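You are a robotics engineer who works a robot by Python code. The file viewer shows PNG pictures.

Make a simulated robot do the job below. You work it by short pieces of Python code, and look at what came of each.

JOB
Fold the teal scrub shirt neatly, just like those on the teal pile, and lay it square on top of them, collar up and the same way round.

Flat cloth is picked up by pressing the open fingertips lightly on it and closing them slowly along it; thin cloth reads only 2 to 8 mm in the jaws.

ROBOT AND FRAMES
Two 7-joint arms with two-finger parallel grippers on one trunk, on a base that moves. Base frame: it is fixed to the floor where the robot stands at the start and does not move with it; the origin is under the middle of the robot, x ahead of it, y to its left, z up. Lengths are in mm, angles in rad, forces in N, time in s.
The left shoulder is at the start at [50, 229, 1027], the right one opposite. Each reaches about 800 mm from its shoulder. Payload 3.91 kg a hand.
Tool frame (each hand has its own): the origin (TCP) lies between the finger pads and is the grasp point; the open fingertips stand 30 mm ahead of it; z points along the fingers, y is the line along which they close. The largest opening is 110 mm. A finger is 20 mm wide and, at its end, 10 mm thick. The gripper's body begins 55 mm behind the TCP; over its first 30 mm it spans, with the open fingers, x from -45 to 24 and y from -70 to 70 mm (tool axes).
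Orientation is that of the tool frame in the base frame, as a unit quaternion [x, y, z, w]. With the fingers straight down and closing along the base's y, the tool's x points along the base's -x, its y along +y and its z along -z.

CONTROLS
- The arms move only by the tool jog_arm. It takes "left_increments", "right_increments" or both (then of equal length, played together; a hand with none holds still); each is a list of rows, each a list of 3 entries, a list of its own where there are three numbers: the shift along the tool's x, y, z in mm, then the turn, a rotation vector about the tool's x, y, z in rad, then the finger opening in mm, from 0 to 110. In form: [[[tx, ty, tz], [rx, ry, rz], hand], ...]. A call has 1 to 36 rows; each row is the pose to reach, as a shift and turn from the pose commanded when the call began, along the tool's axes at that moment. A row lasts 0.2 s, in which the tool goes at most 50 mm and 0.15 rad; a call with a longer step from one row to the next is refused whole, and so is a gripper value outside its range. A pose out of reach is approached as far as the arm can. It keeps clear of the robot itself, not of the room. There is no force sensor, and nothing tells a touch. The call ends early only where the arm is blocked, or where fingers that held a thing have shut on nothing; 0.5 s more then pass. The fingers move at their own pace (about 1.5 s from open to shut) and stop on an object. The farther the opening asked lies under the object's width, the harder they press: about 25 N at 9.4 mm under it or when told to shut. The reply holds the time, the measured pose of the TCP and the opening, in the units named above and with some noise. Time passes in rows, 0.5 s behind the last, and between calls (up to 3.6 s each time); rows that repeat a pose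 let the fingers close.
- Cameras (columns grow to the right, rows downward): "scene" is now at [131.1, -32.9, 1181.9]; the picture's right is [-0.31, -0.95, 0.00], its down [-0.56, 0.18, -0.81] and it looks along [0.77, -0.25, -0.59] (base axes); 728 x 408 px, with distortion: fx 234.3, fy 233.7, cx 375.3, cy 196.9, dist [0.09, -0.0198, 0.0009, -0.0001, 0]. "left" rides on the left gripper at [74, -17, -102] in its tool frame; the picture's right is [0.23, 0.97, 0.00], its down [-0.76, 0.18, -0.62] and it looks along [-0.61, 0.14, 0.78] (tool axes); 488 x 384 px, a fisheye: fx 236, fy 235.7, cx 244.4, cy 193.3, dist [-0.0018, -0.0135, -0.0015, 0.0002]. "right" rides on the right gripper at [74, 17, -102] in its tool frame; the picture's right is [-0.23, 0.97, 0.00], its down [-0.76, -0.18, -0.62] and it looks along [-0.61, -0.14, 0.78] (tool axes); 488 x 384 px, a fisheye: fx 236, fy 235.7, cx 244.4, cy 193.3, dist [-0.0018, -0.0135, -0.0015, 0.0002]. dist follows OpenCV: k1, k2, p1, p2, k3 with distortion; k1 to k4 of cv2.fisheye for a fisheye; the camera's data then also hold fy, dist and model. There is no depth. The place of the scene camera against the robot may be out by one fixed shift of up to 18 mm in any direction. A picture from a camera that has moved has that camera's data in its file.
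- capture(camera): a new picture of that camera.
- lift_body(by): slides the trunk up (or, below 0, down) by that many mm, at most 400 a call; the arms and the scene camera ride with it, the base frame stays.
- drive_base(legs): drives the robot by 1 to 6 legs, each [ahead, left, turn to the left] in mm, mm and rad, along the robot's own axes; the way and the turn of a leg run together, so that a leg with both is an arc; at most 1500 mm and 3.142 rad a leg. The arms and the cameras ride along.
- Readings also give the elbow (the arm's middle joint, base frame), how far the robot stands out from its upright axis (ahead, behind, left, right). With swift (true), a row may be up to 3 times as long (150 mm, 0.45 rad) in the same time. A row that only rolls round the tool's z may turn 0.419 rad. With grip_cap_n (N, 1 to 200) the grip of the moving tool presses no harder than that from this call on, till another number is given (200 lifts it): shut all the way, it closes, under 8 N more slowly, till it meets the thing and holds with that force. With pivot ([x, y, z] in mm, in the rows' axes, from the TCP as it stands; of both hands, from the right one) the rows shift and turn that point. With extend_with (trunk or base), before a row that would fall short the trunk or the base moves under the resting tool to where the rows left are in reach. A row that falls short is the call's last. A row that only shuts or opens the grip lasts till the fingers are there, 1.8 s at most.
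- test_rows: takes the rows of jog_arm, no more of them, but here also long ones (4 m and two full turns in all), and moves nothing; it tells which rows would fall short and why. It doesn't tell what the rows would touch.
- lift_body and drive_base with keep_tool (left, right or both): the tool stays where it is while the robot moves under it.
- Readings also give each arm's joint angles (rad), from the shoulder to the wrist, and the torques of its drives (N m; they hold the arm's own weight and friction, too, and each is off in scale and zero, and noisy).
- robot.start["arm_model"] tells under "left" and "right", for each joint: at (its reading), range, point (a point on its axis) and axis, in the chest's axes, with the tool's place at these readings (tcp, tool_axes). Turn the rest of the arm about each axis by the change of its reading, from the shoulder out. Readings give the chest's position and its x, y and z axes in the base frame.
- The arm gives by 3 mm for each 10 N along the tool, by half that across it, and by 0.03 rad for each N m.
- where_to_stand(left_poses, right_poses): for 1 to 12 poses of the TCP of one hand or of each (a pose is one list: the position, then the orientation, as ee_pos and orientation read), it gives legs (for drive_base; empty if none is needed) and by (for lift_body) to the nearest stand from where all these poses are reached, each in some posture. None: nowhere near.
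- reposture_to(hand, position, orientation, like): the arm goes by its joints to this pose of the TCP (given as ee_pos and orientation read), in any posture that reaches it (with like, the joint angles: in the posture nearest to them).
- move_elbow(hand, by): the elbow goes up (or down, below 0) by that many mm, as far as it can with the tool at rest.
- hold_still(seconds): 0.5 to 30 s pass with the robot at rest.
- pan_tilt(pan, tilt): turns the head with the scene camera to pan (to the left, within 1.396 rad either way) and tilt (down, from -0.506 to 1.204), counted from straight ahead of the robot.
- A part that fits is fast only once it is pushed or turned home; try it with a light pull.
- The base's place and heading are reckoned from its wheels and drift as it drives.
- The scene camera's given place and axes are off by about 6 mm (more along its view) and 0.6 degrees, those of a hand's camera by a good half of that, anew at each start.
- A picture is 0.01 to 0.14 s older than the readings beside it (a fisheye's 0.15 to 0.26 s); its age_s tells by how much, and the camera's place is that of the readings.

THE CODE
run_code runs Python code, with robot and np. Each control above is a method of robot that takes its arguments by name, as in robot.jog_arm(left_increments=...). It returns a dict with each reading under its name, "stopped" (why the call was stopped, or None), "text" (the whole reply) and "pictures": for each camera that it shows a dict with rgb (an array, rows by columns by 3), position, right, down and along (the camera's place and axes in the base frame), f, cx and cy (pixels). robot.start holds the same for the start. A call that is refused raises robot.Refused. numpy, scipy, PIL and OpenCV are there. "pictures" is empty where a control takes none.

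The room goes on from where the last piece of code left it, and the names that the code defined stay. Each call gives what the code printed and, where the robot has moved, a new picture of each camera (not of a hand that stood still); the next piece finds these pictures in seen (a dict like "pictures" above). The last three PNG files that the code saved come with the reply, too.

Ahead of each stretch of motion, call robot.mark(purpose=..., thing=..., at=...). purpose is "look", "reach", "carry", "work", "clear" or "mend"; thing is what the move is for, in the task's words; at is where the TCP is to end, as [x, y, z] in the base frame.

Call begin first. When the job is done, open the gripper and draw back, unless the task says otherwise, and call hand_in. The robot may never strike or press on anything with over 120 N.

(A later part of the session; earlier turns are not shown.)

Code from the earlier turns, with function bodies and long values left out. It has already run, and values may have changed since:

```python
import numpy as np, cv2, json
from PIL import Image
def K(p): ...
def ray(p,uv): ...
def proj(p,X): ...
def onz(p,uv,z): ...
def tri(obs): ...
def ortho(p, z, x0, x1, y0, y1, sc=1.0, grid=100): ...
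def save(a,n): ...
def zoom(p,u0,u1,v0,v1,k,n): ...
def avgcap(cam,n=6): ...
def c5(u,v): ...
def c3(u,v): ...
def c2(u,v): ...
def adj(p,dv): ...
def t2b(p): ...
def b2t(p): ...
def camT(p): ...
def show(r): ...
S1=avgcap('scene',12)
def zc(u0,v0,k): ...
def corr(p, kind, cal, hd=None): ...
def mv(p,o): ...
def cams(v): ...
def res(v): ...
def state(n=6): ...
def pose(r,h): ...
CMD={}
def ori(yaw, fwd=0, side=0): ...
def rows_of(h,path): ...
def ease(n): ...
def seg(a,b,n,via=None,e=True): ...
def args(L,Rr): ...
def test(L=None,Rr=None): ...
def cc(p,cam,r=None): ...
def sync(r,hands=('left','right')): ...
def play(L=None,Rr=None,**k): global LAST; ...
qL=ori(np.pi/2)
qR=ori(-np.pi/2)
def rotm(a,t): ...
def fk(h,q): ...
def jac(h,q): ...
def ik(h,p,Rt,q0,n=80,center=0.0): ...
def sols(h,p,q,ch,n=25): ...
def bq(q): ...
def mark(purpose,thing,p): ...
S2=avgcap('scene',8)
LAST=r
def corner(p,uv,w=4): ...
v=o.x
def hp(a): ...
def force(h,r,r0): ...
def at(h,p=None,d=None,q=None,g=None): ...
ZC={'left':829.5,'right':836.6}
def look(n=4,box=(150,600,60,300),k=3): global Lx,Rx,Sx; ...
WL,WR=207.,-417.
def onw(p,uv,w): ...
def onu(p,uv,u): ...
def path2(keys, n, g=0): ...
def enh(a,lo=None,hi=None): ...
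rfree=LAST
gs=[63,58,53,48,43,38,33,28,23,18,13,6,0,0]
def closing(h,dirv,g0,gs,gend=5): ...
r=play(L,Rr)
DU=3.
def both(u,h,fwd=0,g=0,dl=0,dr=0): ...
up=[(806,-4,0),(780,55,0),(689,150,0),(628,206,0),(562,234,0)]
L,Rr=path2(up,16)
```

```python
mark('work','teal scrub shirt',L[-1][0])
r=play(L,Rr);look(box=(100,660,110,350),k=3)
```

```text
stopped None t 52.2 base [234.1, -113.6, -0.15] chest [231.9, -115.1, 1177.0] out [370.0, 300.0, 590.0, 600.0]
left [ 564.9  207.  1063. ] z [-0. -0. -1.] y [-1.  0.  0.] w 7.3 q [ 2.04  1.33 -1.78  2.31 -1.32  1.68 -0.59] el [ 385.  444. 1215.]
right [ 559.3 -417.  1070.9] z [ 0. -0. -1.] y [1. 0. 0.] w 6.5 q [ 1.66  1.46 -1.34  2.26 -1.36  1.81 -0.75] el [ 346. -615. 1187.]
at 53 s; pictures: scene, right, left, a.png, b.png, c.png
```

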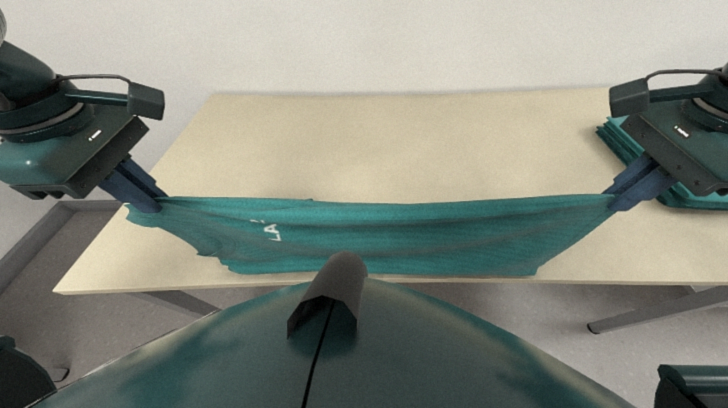

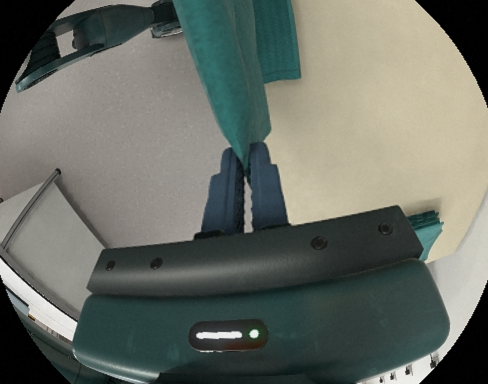

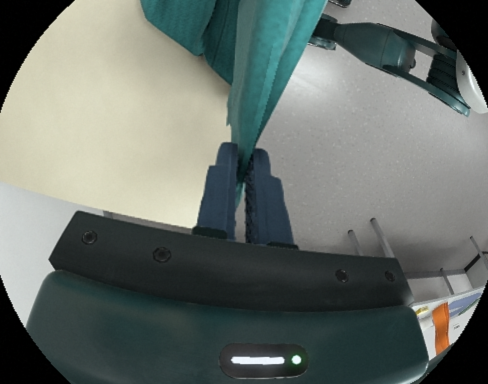

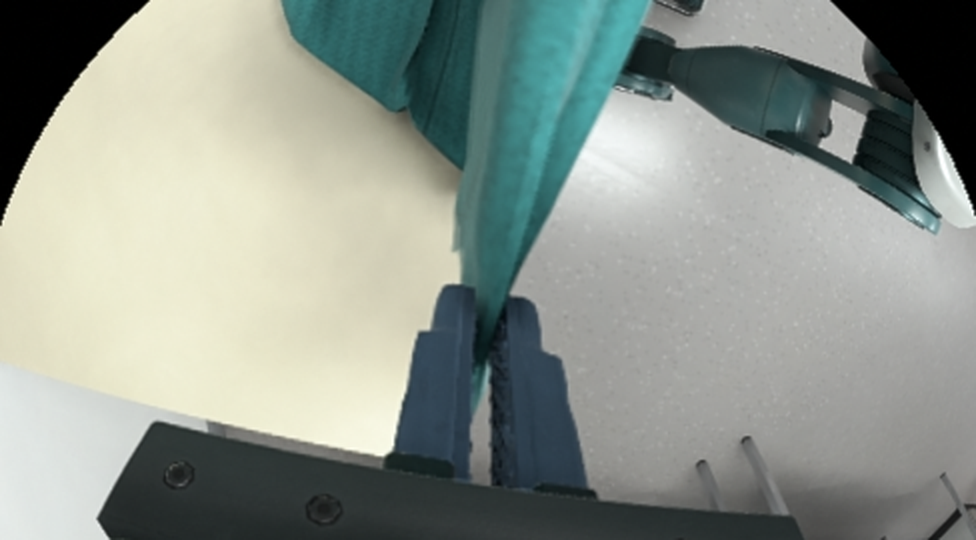

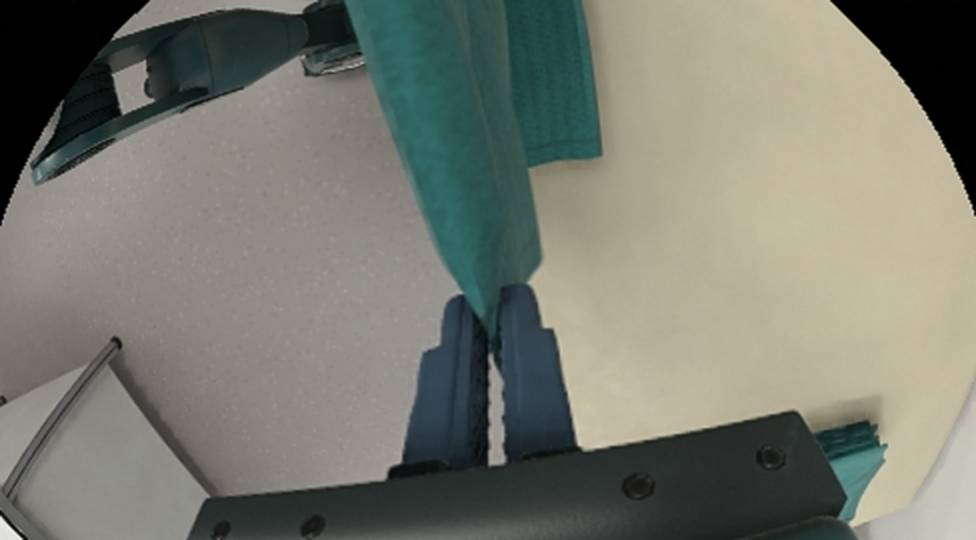

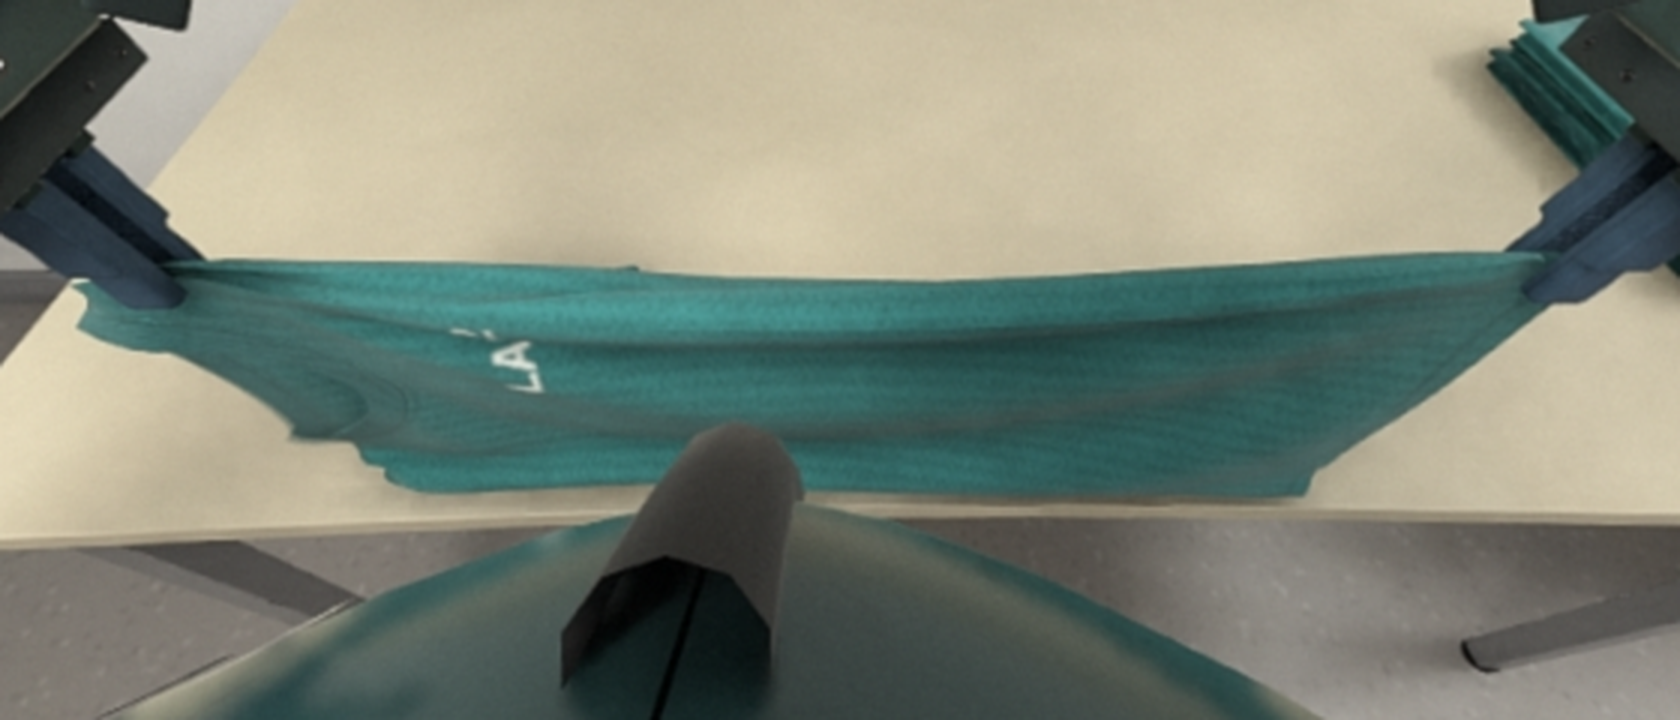

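```python
Lx=avgcap('left',16);Rx=avgcap('right',8);Sx=avgcap('scene',10)
Sc=cc(Sx,'scene');Lc=cc(Lx,'left');Rc=cc(Rx,'right')
a=Lx['rgb'][0:140,120:340].astype(float);a=np.clip((a/255)**0.7*255*1.1,0,255).astype(np.uint8)
Image.fromarray(a).resize((220*7,140*7),Image.LANCZOS).save('a.png')
save(np.hstack([ortho(Lc,803,480,860,20,300,2.2,20),ortho(Rc,806,480,860,-480,-250,2.2,20)]),'b.png')
zoom(Sx,200,380,170,290,8,'c.png')
print(onz(Sc,zc(100,110,3)(636,267),805), onz(Lc,[[290/2,35/2],[400/2,110/2],[465/2,170/2]],805))
```

```text
[[746.312  76.39  805.   ]] [[729.347 126.143 805.   ]
 [633.817 177.53  805.   ]
 [576.711 214.8   805.   ]]
at 54 s; pictures: a.png, b.png, c.png
```

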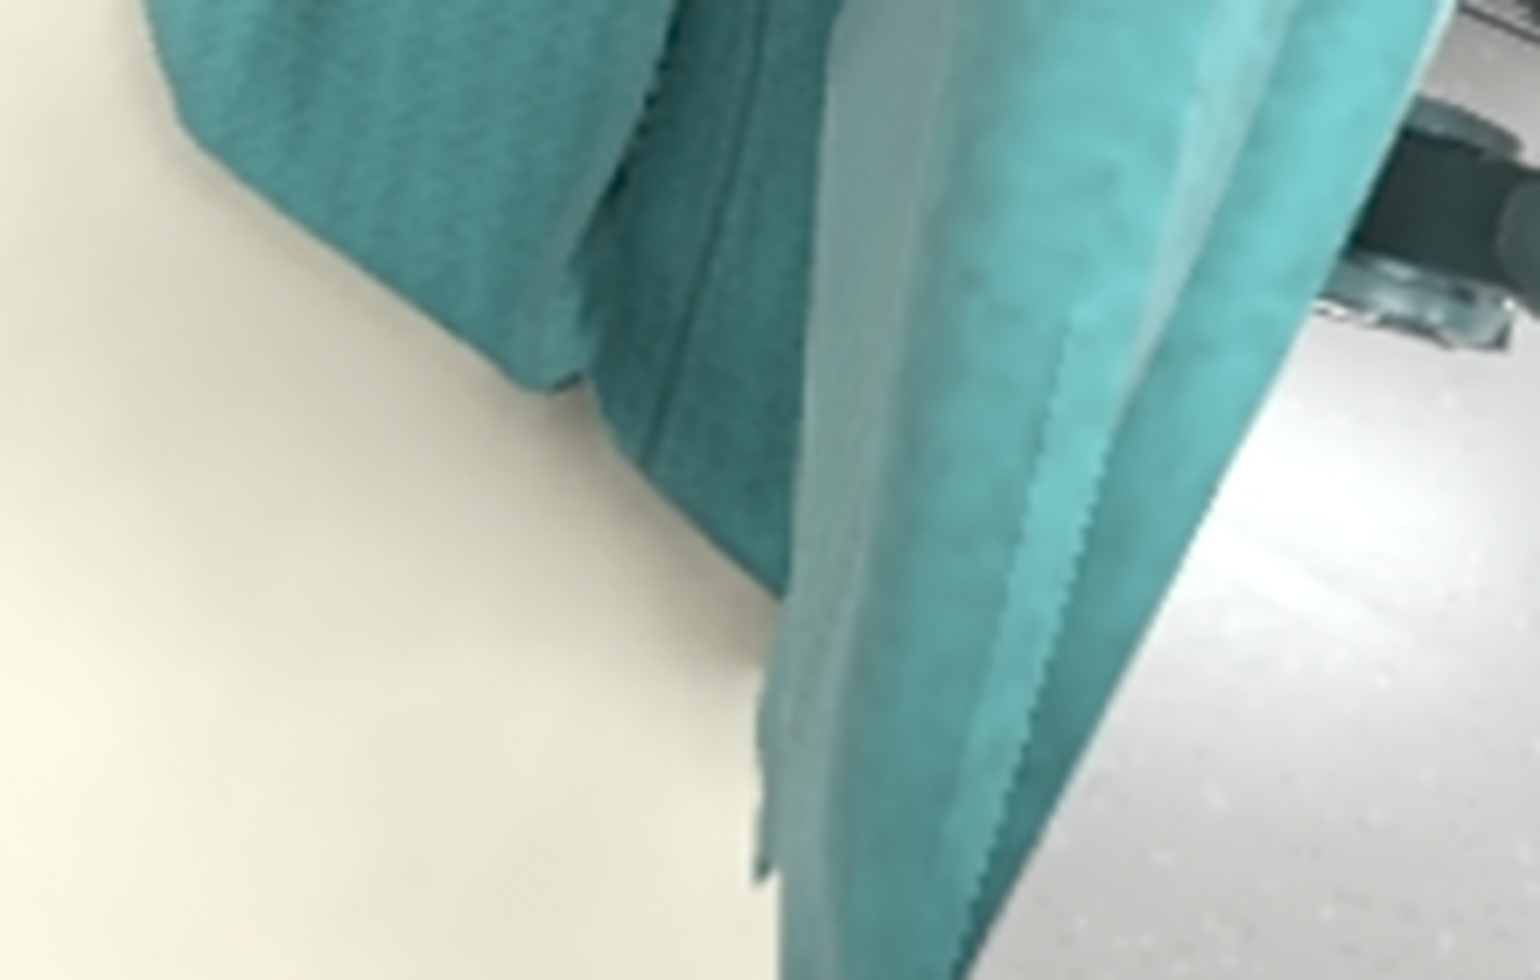

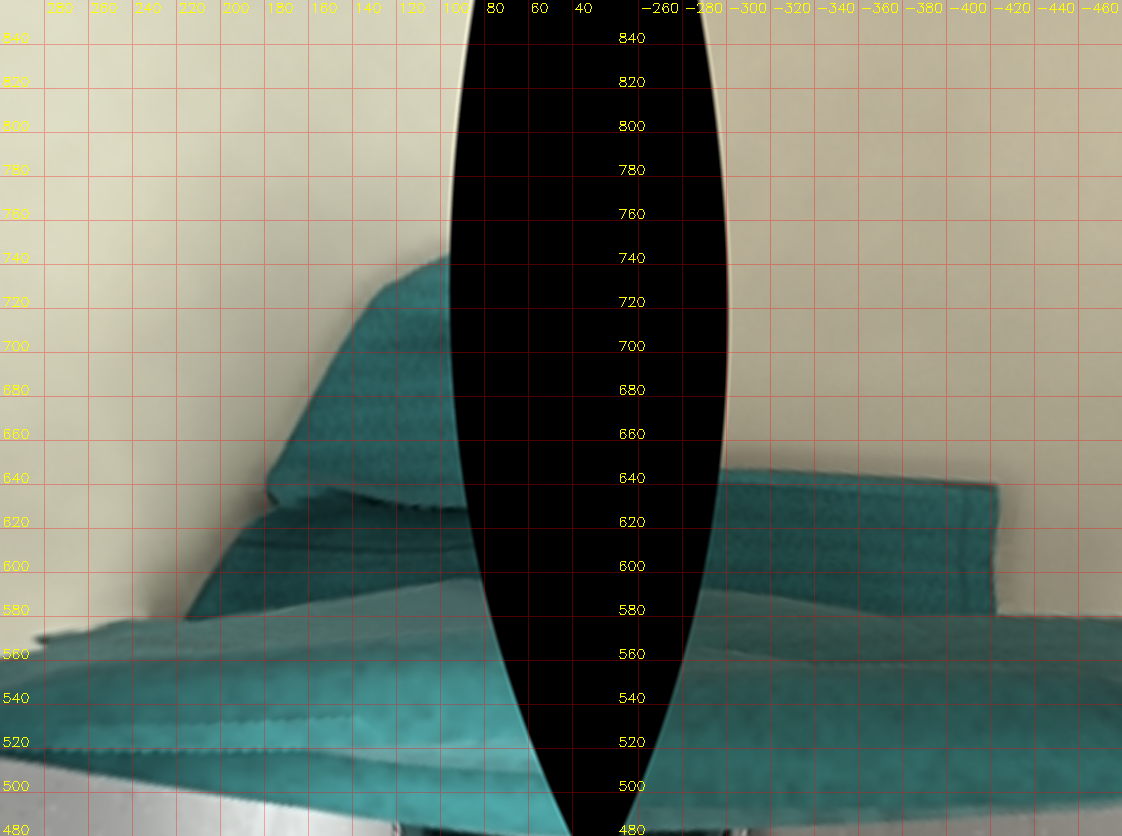

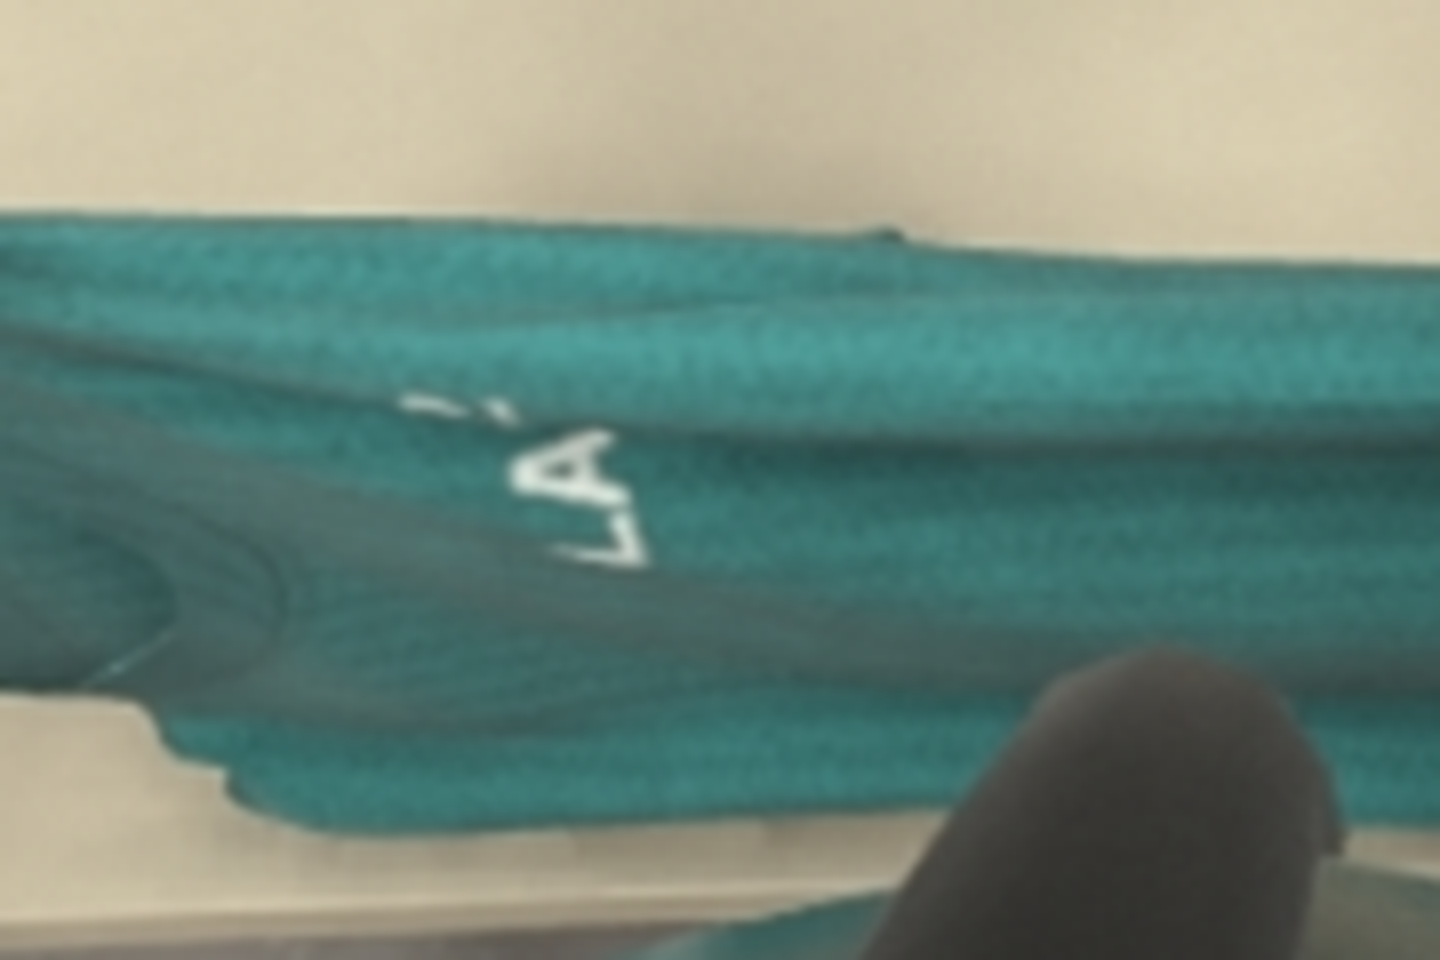

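```python
fw=-0.3
L,Rr=path2([(562,234,0),(582,220,0),(626,210,-0.02),(688,142,fw*.3),(722,80,fw*.6),(764,32,fw*.9),(806,12,fw)],18)
t=test(L,Rr)
if 'every row' in t['text']:
    mark('work','teal scrub shirt',L[-1][0]);r=play(L[:10],Rr[:10]);look(box=(100,660,90,330),k=3)
```

```text
every row is in reach
stopped None t 56.2 base [234.1, -113.6, -0.15] chest [231.9, -114.9, 1177.9] out [540.0, 300.0, 540.0, 540.0]
left [710.3 206.4 941.5] z [-0.13 -0.   -0.99] y [-0.99 -0.    0.13] w 7.3 q [ 1.71  0.92 -1.91  1.65 -1.42  1.43 -0.88] el [ 501.  382. 1199.]
right [ 705.3 -417.1  948.5] z [-0.13 -0.   -0.99] y [ 0.99  0.   -0.13] w 6.5 q [ 1.45  1.02 -1.53  1.61 -1.57  1.62 -0.99] el [ 471. -565. 1157.]
at 57 s; pictures: scene, right, left, a.png, b.png, c.png
```

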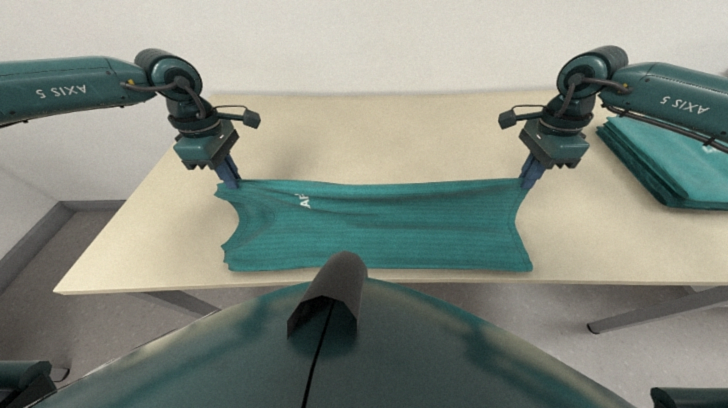

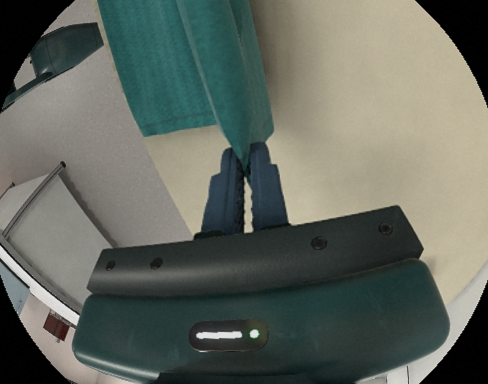

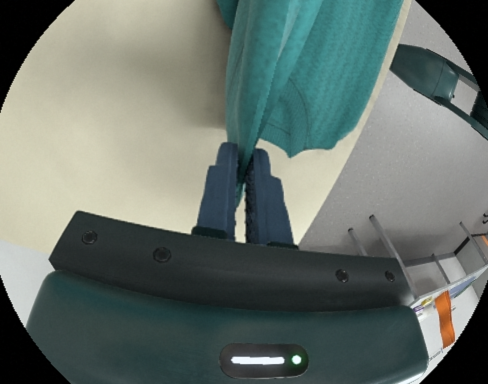

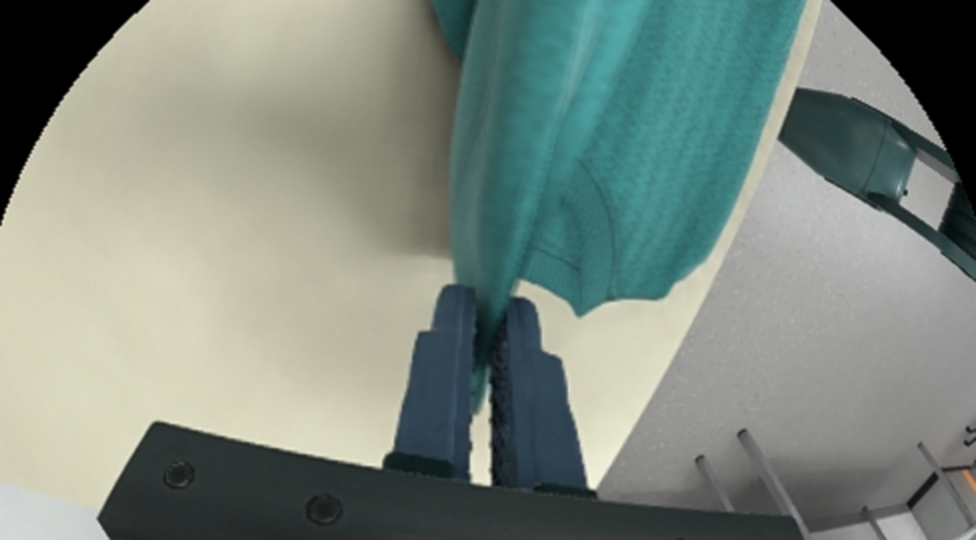

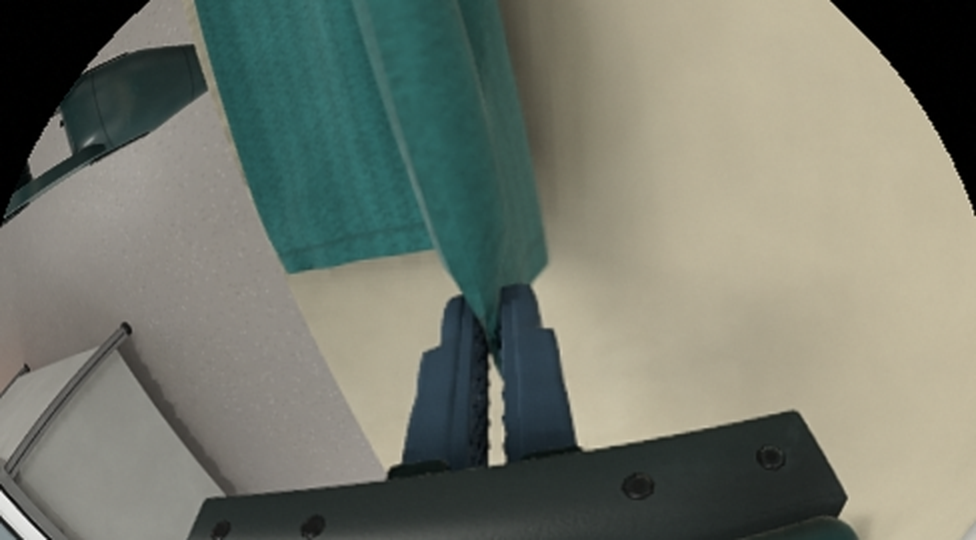

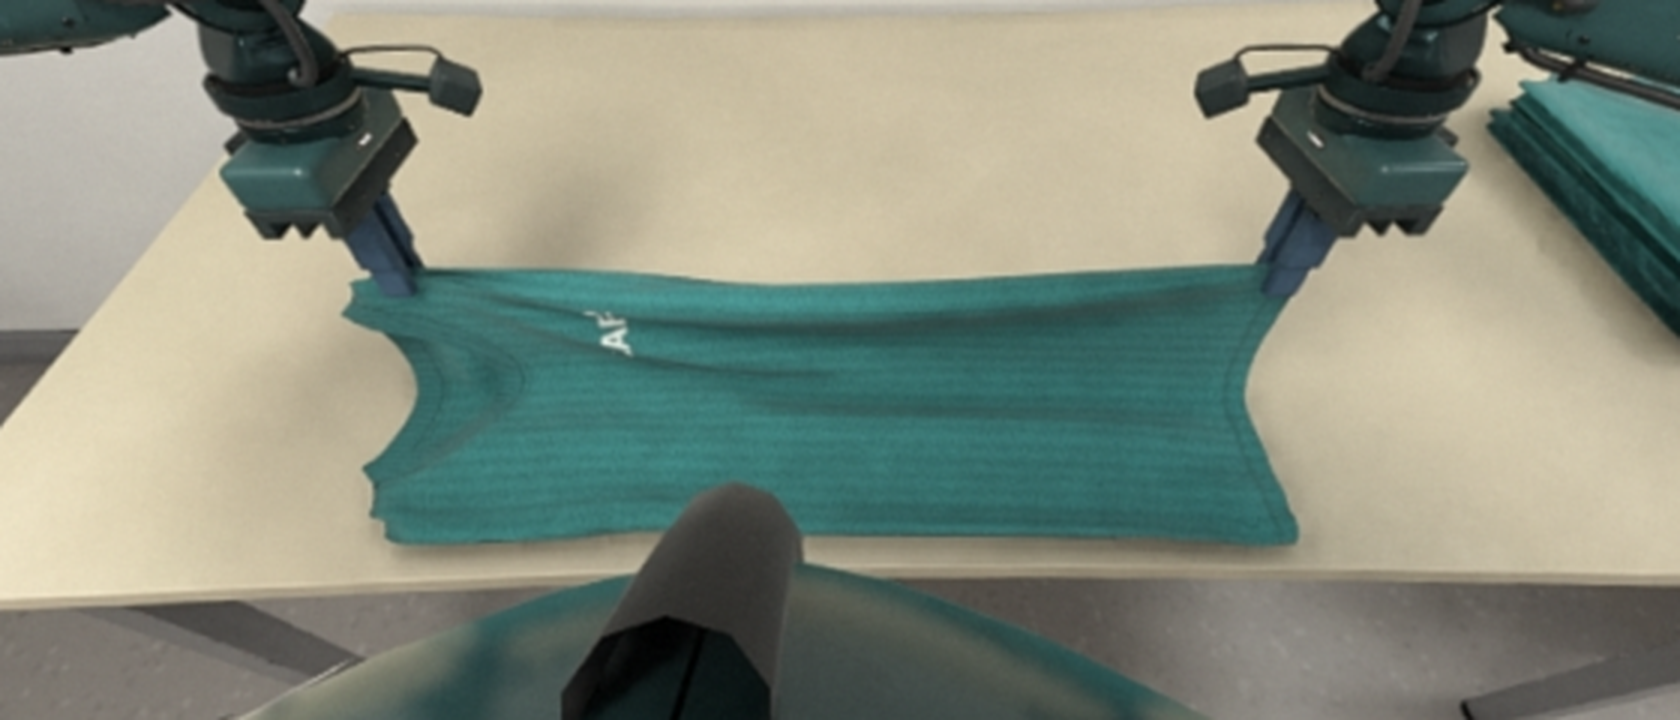

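```python
def cur():
    c=CMD['left'];tip=c[0]+c[1].apply([0,0,30]);return tip[0]-DU,tip[2]-(ZC['left']-30),np.arcsin(c[1].apply([0,0,1])[0])
print(cur())
L,Rr=path2([cur(),(719,78,-0.19),(757,32,-0.27),(798,12,-0.3)],9)
t=test(L,Rr)
if 'every row' in t['text']:
    mark('work','teal scrub shirt',L[-1][0]);r=play(L,Rr);look(box=(140,620,110,310),k=3)
    Sc=cc(avgcap('scene',10),'scene');save(ortho(Sc,810,510,920,-480,320,1.7,50),'c.png')
```

```text
(np.float64(704.1579465002703), np.float64(112.76460679017691), np.float64(-0.12914910669007593))
every row is in reach
stopped None t 59.6 base [234.0, -113.6, -0.15] chest [231.9, -114.9, 1177.4] out [670.0, 300.0, 400.0, 400.0]
left [809.1 207.1 840.2] z [-0.3  -0.   -0.95] y [-0.95 -0.    0.3 ] w 7.3 q [ 1.4   0.4  -1.91  0.63 -1.26  1.51 -1.37] el [ 586.  249. 1122.]
right [ 803.1 -417.7  847.1] z [-0.3   0.   -0.95] y [ 0.95  0.   -0.3 ] w 6.6 q [ 1.32  0.47 -1.58  0.6  -1.56  1.61 -1.45] el [ 570. -434. 1105.]
at 60 s; pictures: scene, right, left, a.png, b.png, c.png
```

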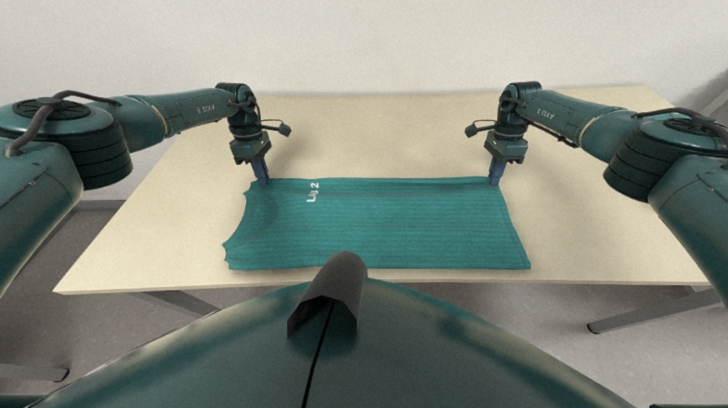

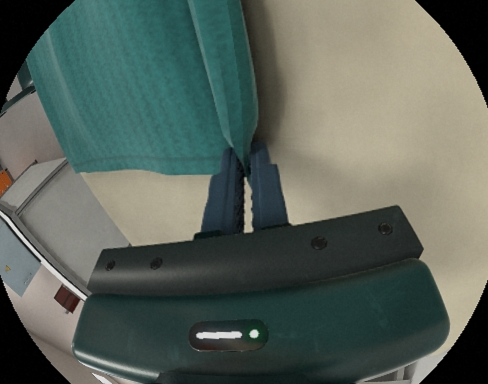

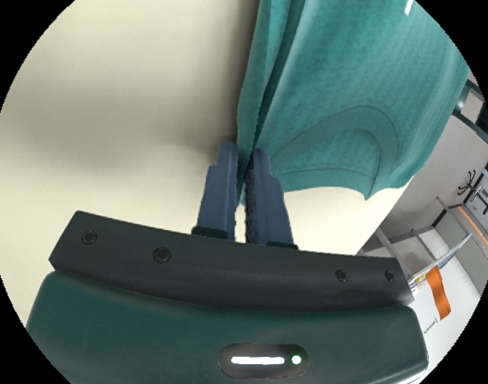

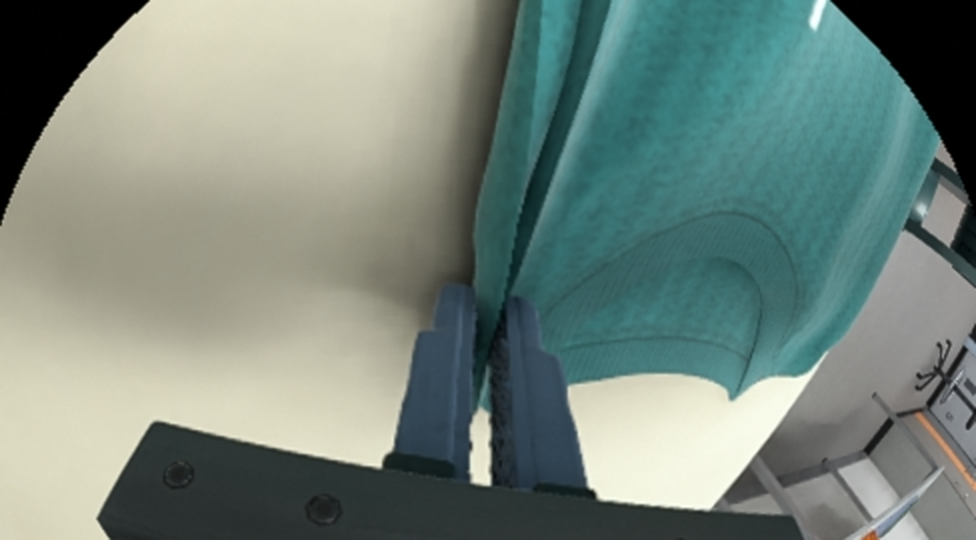

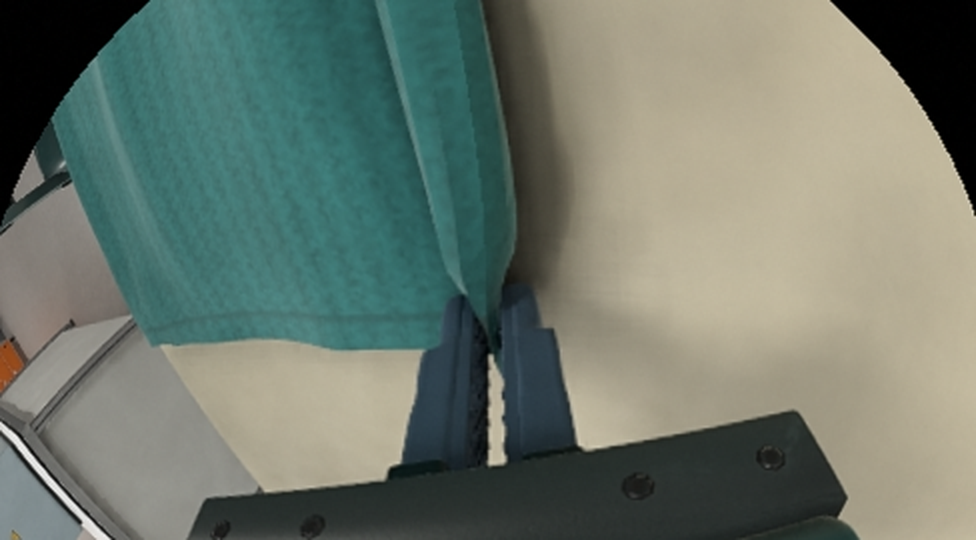

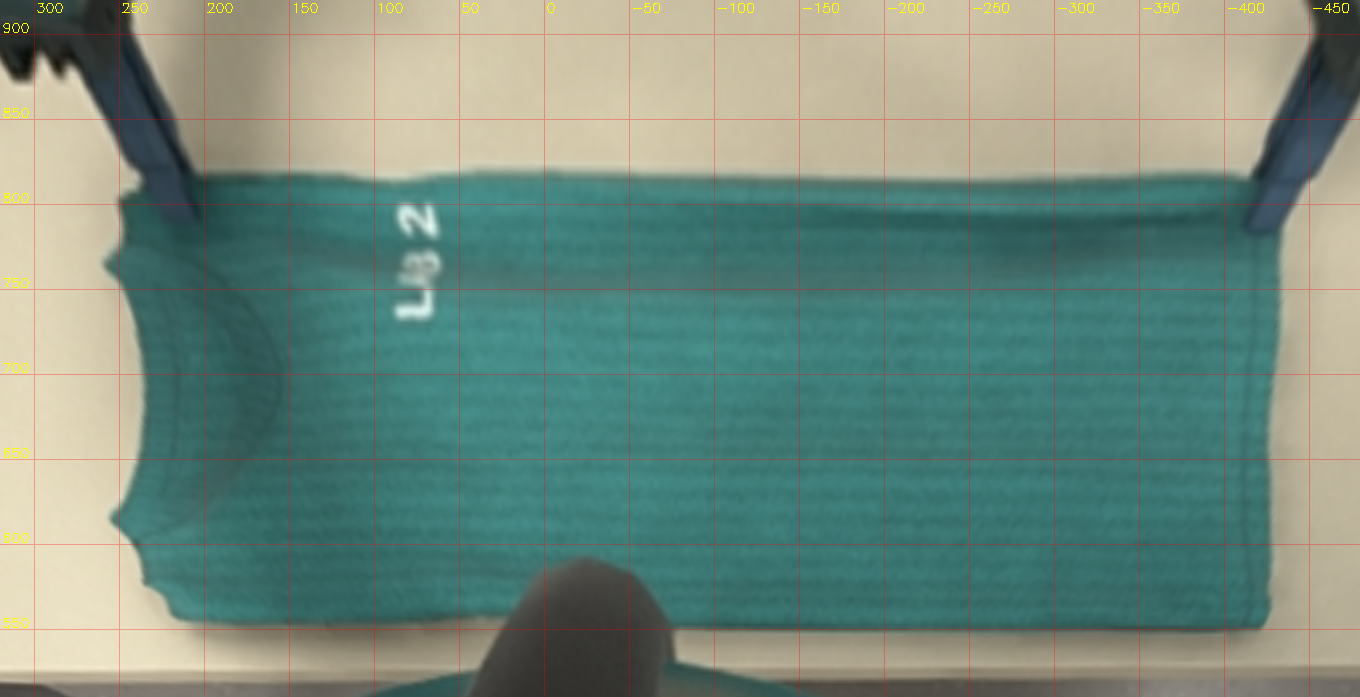

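```python
Sa=avgcap('scene',20)
C=cams(v);S2c=cc(S2,'scene')
zoom(S2,585,728,100,220,10,'a.png')
save(np.hstack([ortho(p,846,640,1090,-1130,-760,1.6,50) for p in(C['S1'],S2c,C['S0'])]),'b.png')
```

```text
at 60 s; pictures: a.png, b.png
```

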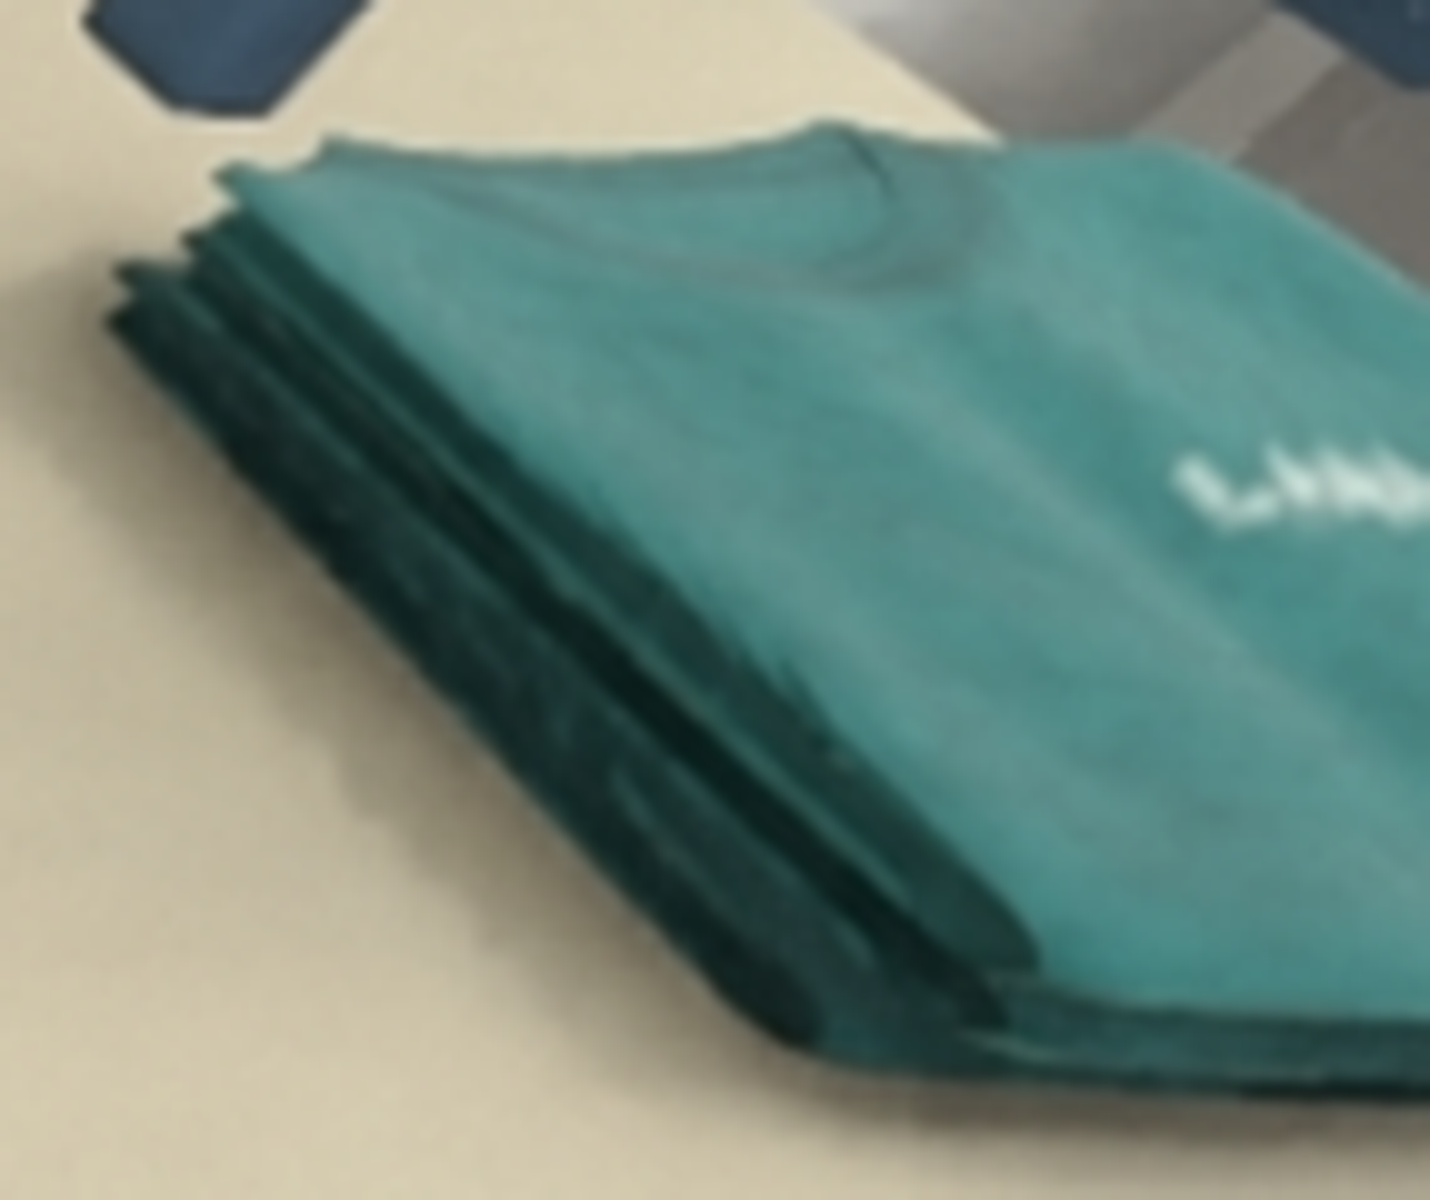

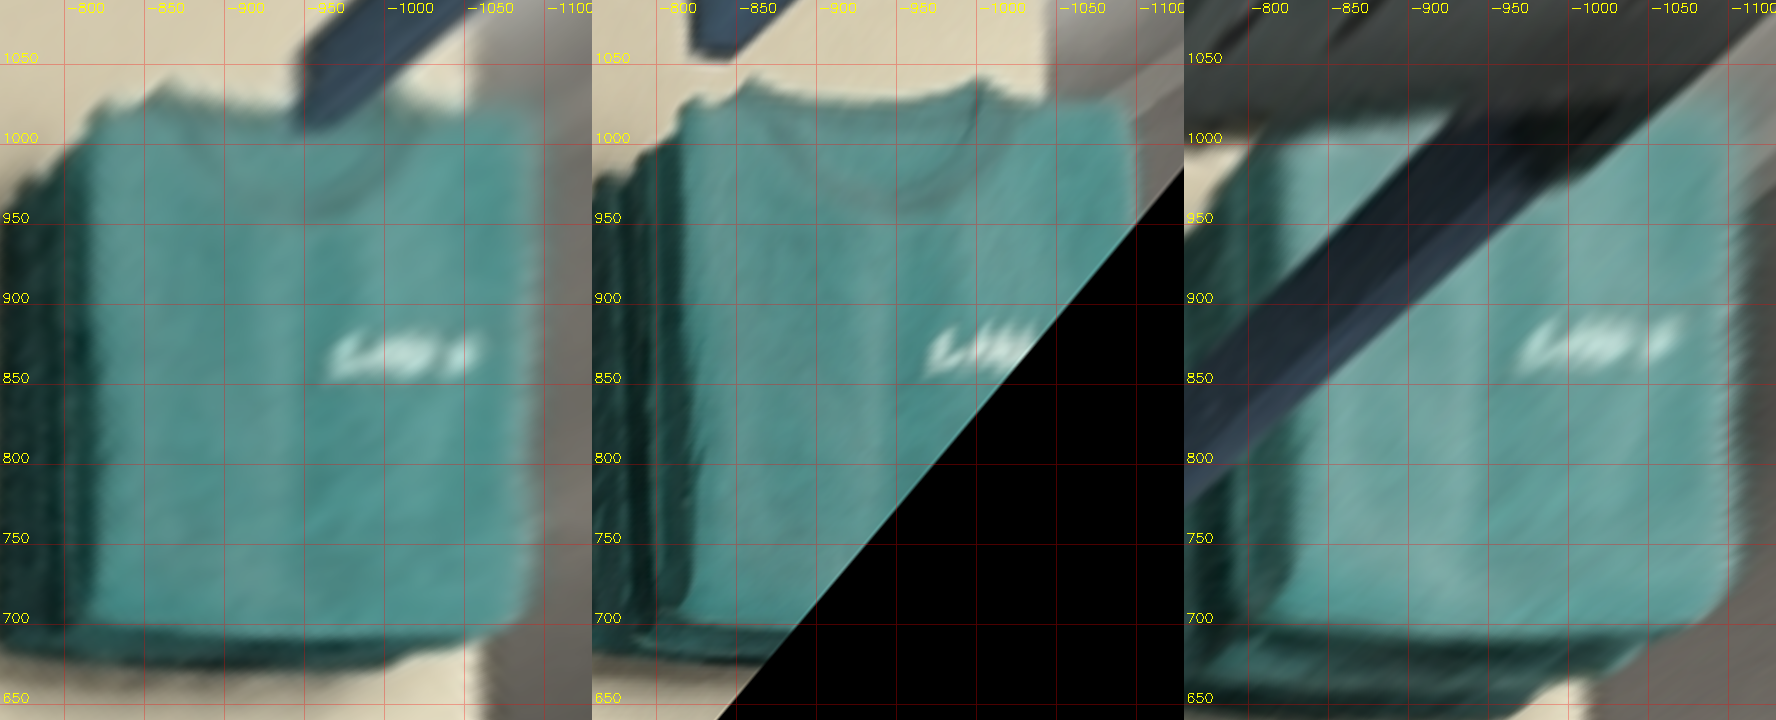

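```python
k0=both(803,12,-0.3,g=0)
k1=both(806,15,-0.3,g=26)
k2=both(822,24,-0.25,g=30,dl=6,dr=6)
k3=both(826,50,-0.15,g=36,dl=34,dr=30)
P=[[k0[i],k1[i],k1[i]]+seg(k1[i],k2[i],2,e=False)+seg(k2[i],k3[i],3) for i in(0,1)]
t=test(*P)
if 'every row' in t['text']:
    mark('clear','teal scrub shirt',k3[0][0]);r=play(*P);look(box=(140,620,110,310),k=3)
    Sc=cc(avgcap('scene',10),'scene');save(ortho(Sc,810,510,920,-480,320,1.7,50),'c.png')
```

```text
every row is in reach
stopped None t 61.7 base [234.1, -113.6, -0.15] chest [232.3, -115.2, 1177.3] out [660.0, 300.0, 430.0, 440.0]
left [833.5 240.9 878.8] z [-0.16 -0.   -0.99] y [-0.99 -0.    0.16] w 35.7 q [ 1.49  0.52 -1.9   0.74 -1.31  1.43 -1.36] el [ 577.  282. 1150.]
right [ 827.8 -446.9  886.5] z [-0.15 -0.   -0.99] y [ 0.99  0.   -0.15] w 36.1 q [ 1.39  0.57 -1.57  0.7  -1.58  1.54 -1.45] el [ 561. -462. 1128.]
at 62 s; pictures: scene, right, left, a.png, b.png, c.png
```

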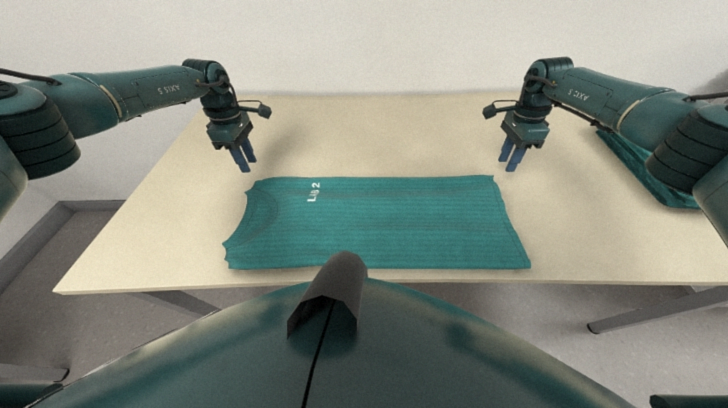

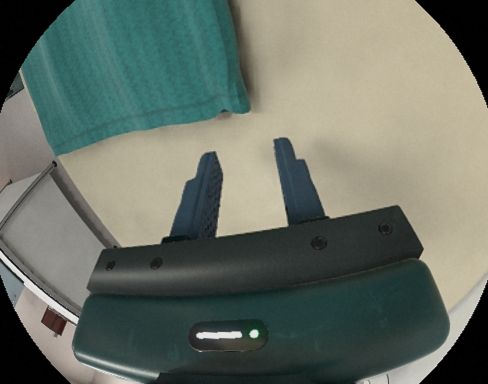

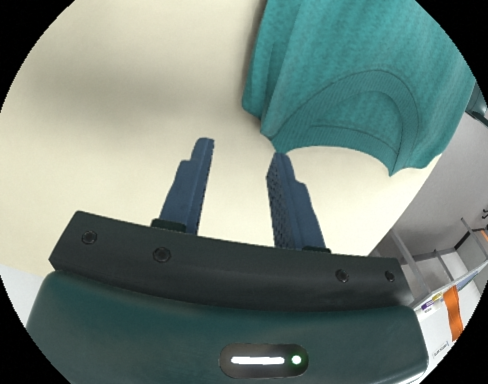

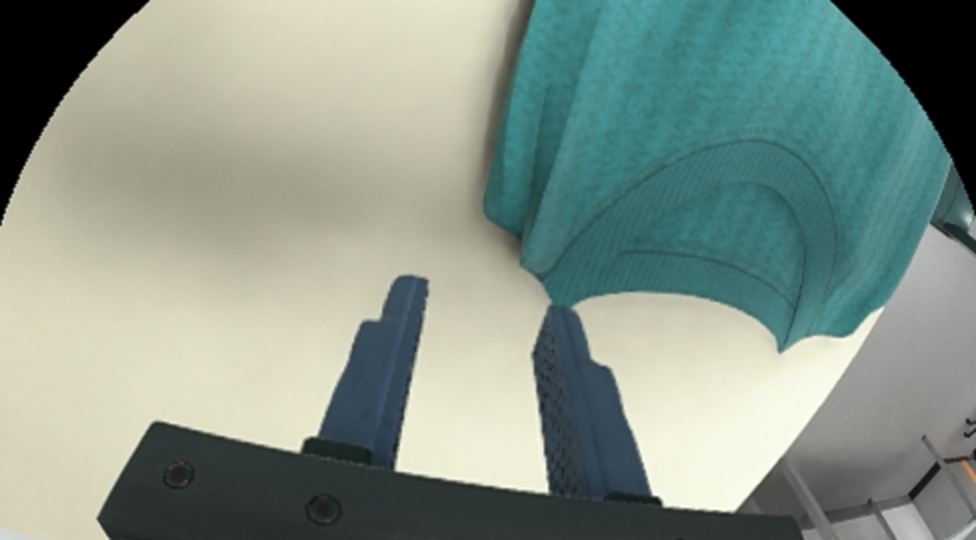

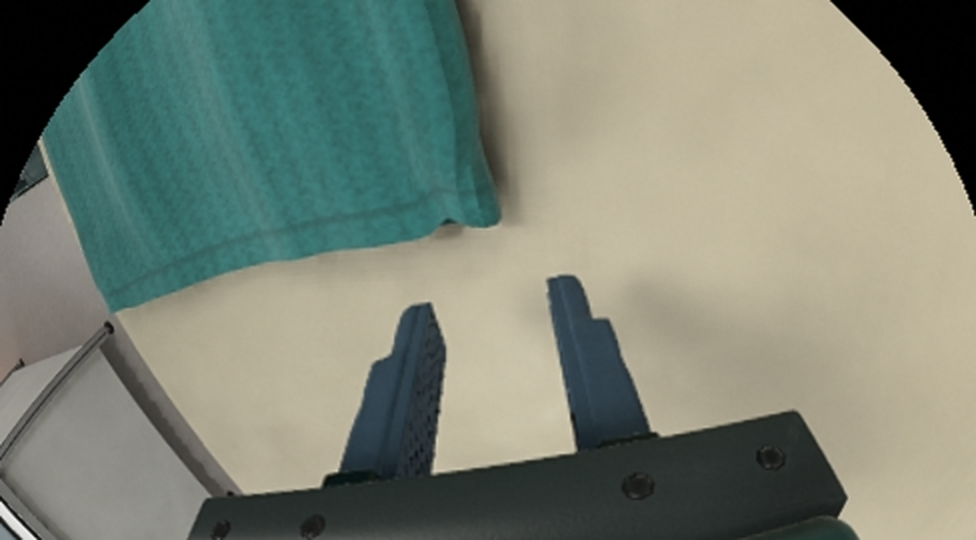

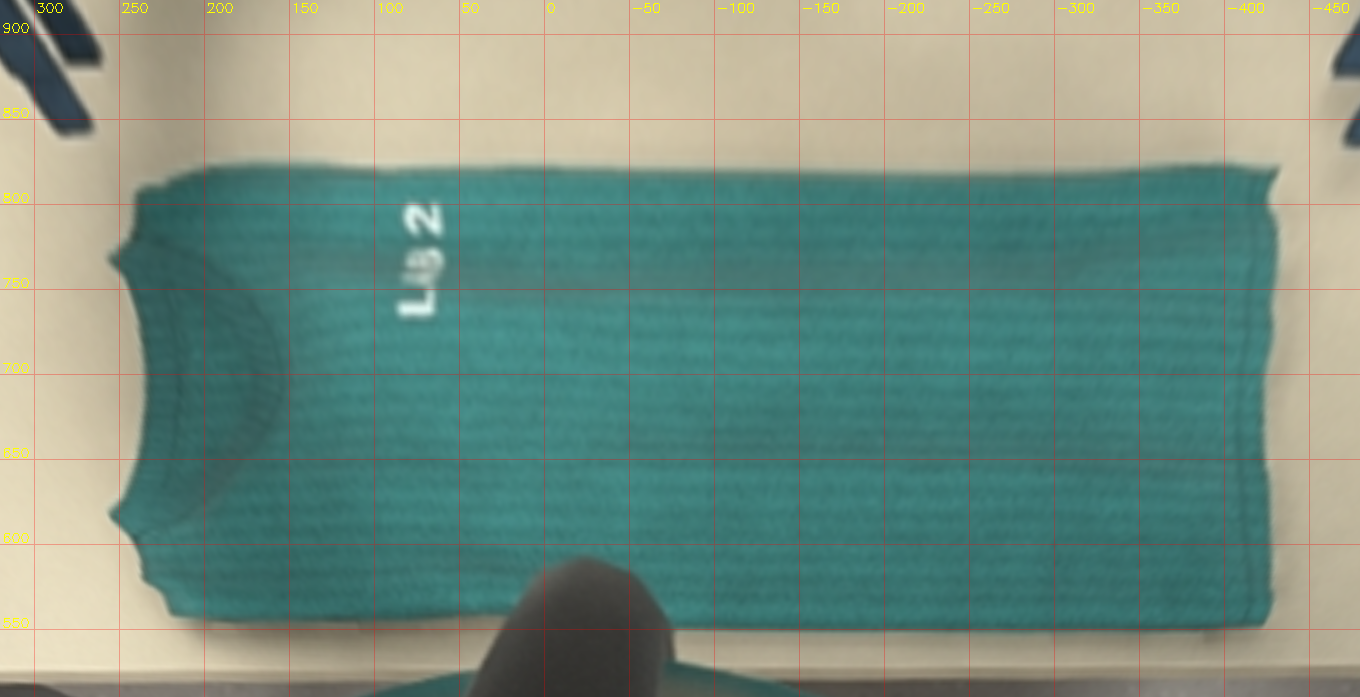

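```python
Sx=avgcap('scene',20);Lx=avgcap('left',10);Rx=avgcap('right',10)
zoom(Sx,210,390,165,280,8,'a.png')
zoom(S1,350,620,0,260,5,'b.png')
zoom(Lx,220,488,0,200,5,'c.png')
```

```text
at 62 s; pictures: a.png, b.png, c.png
```

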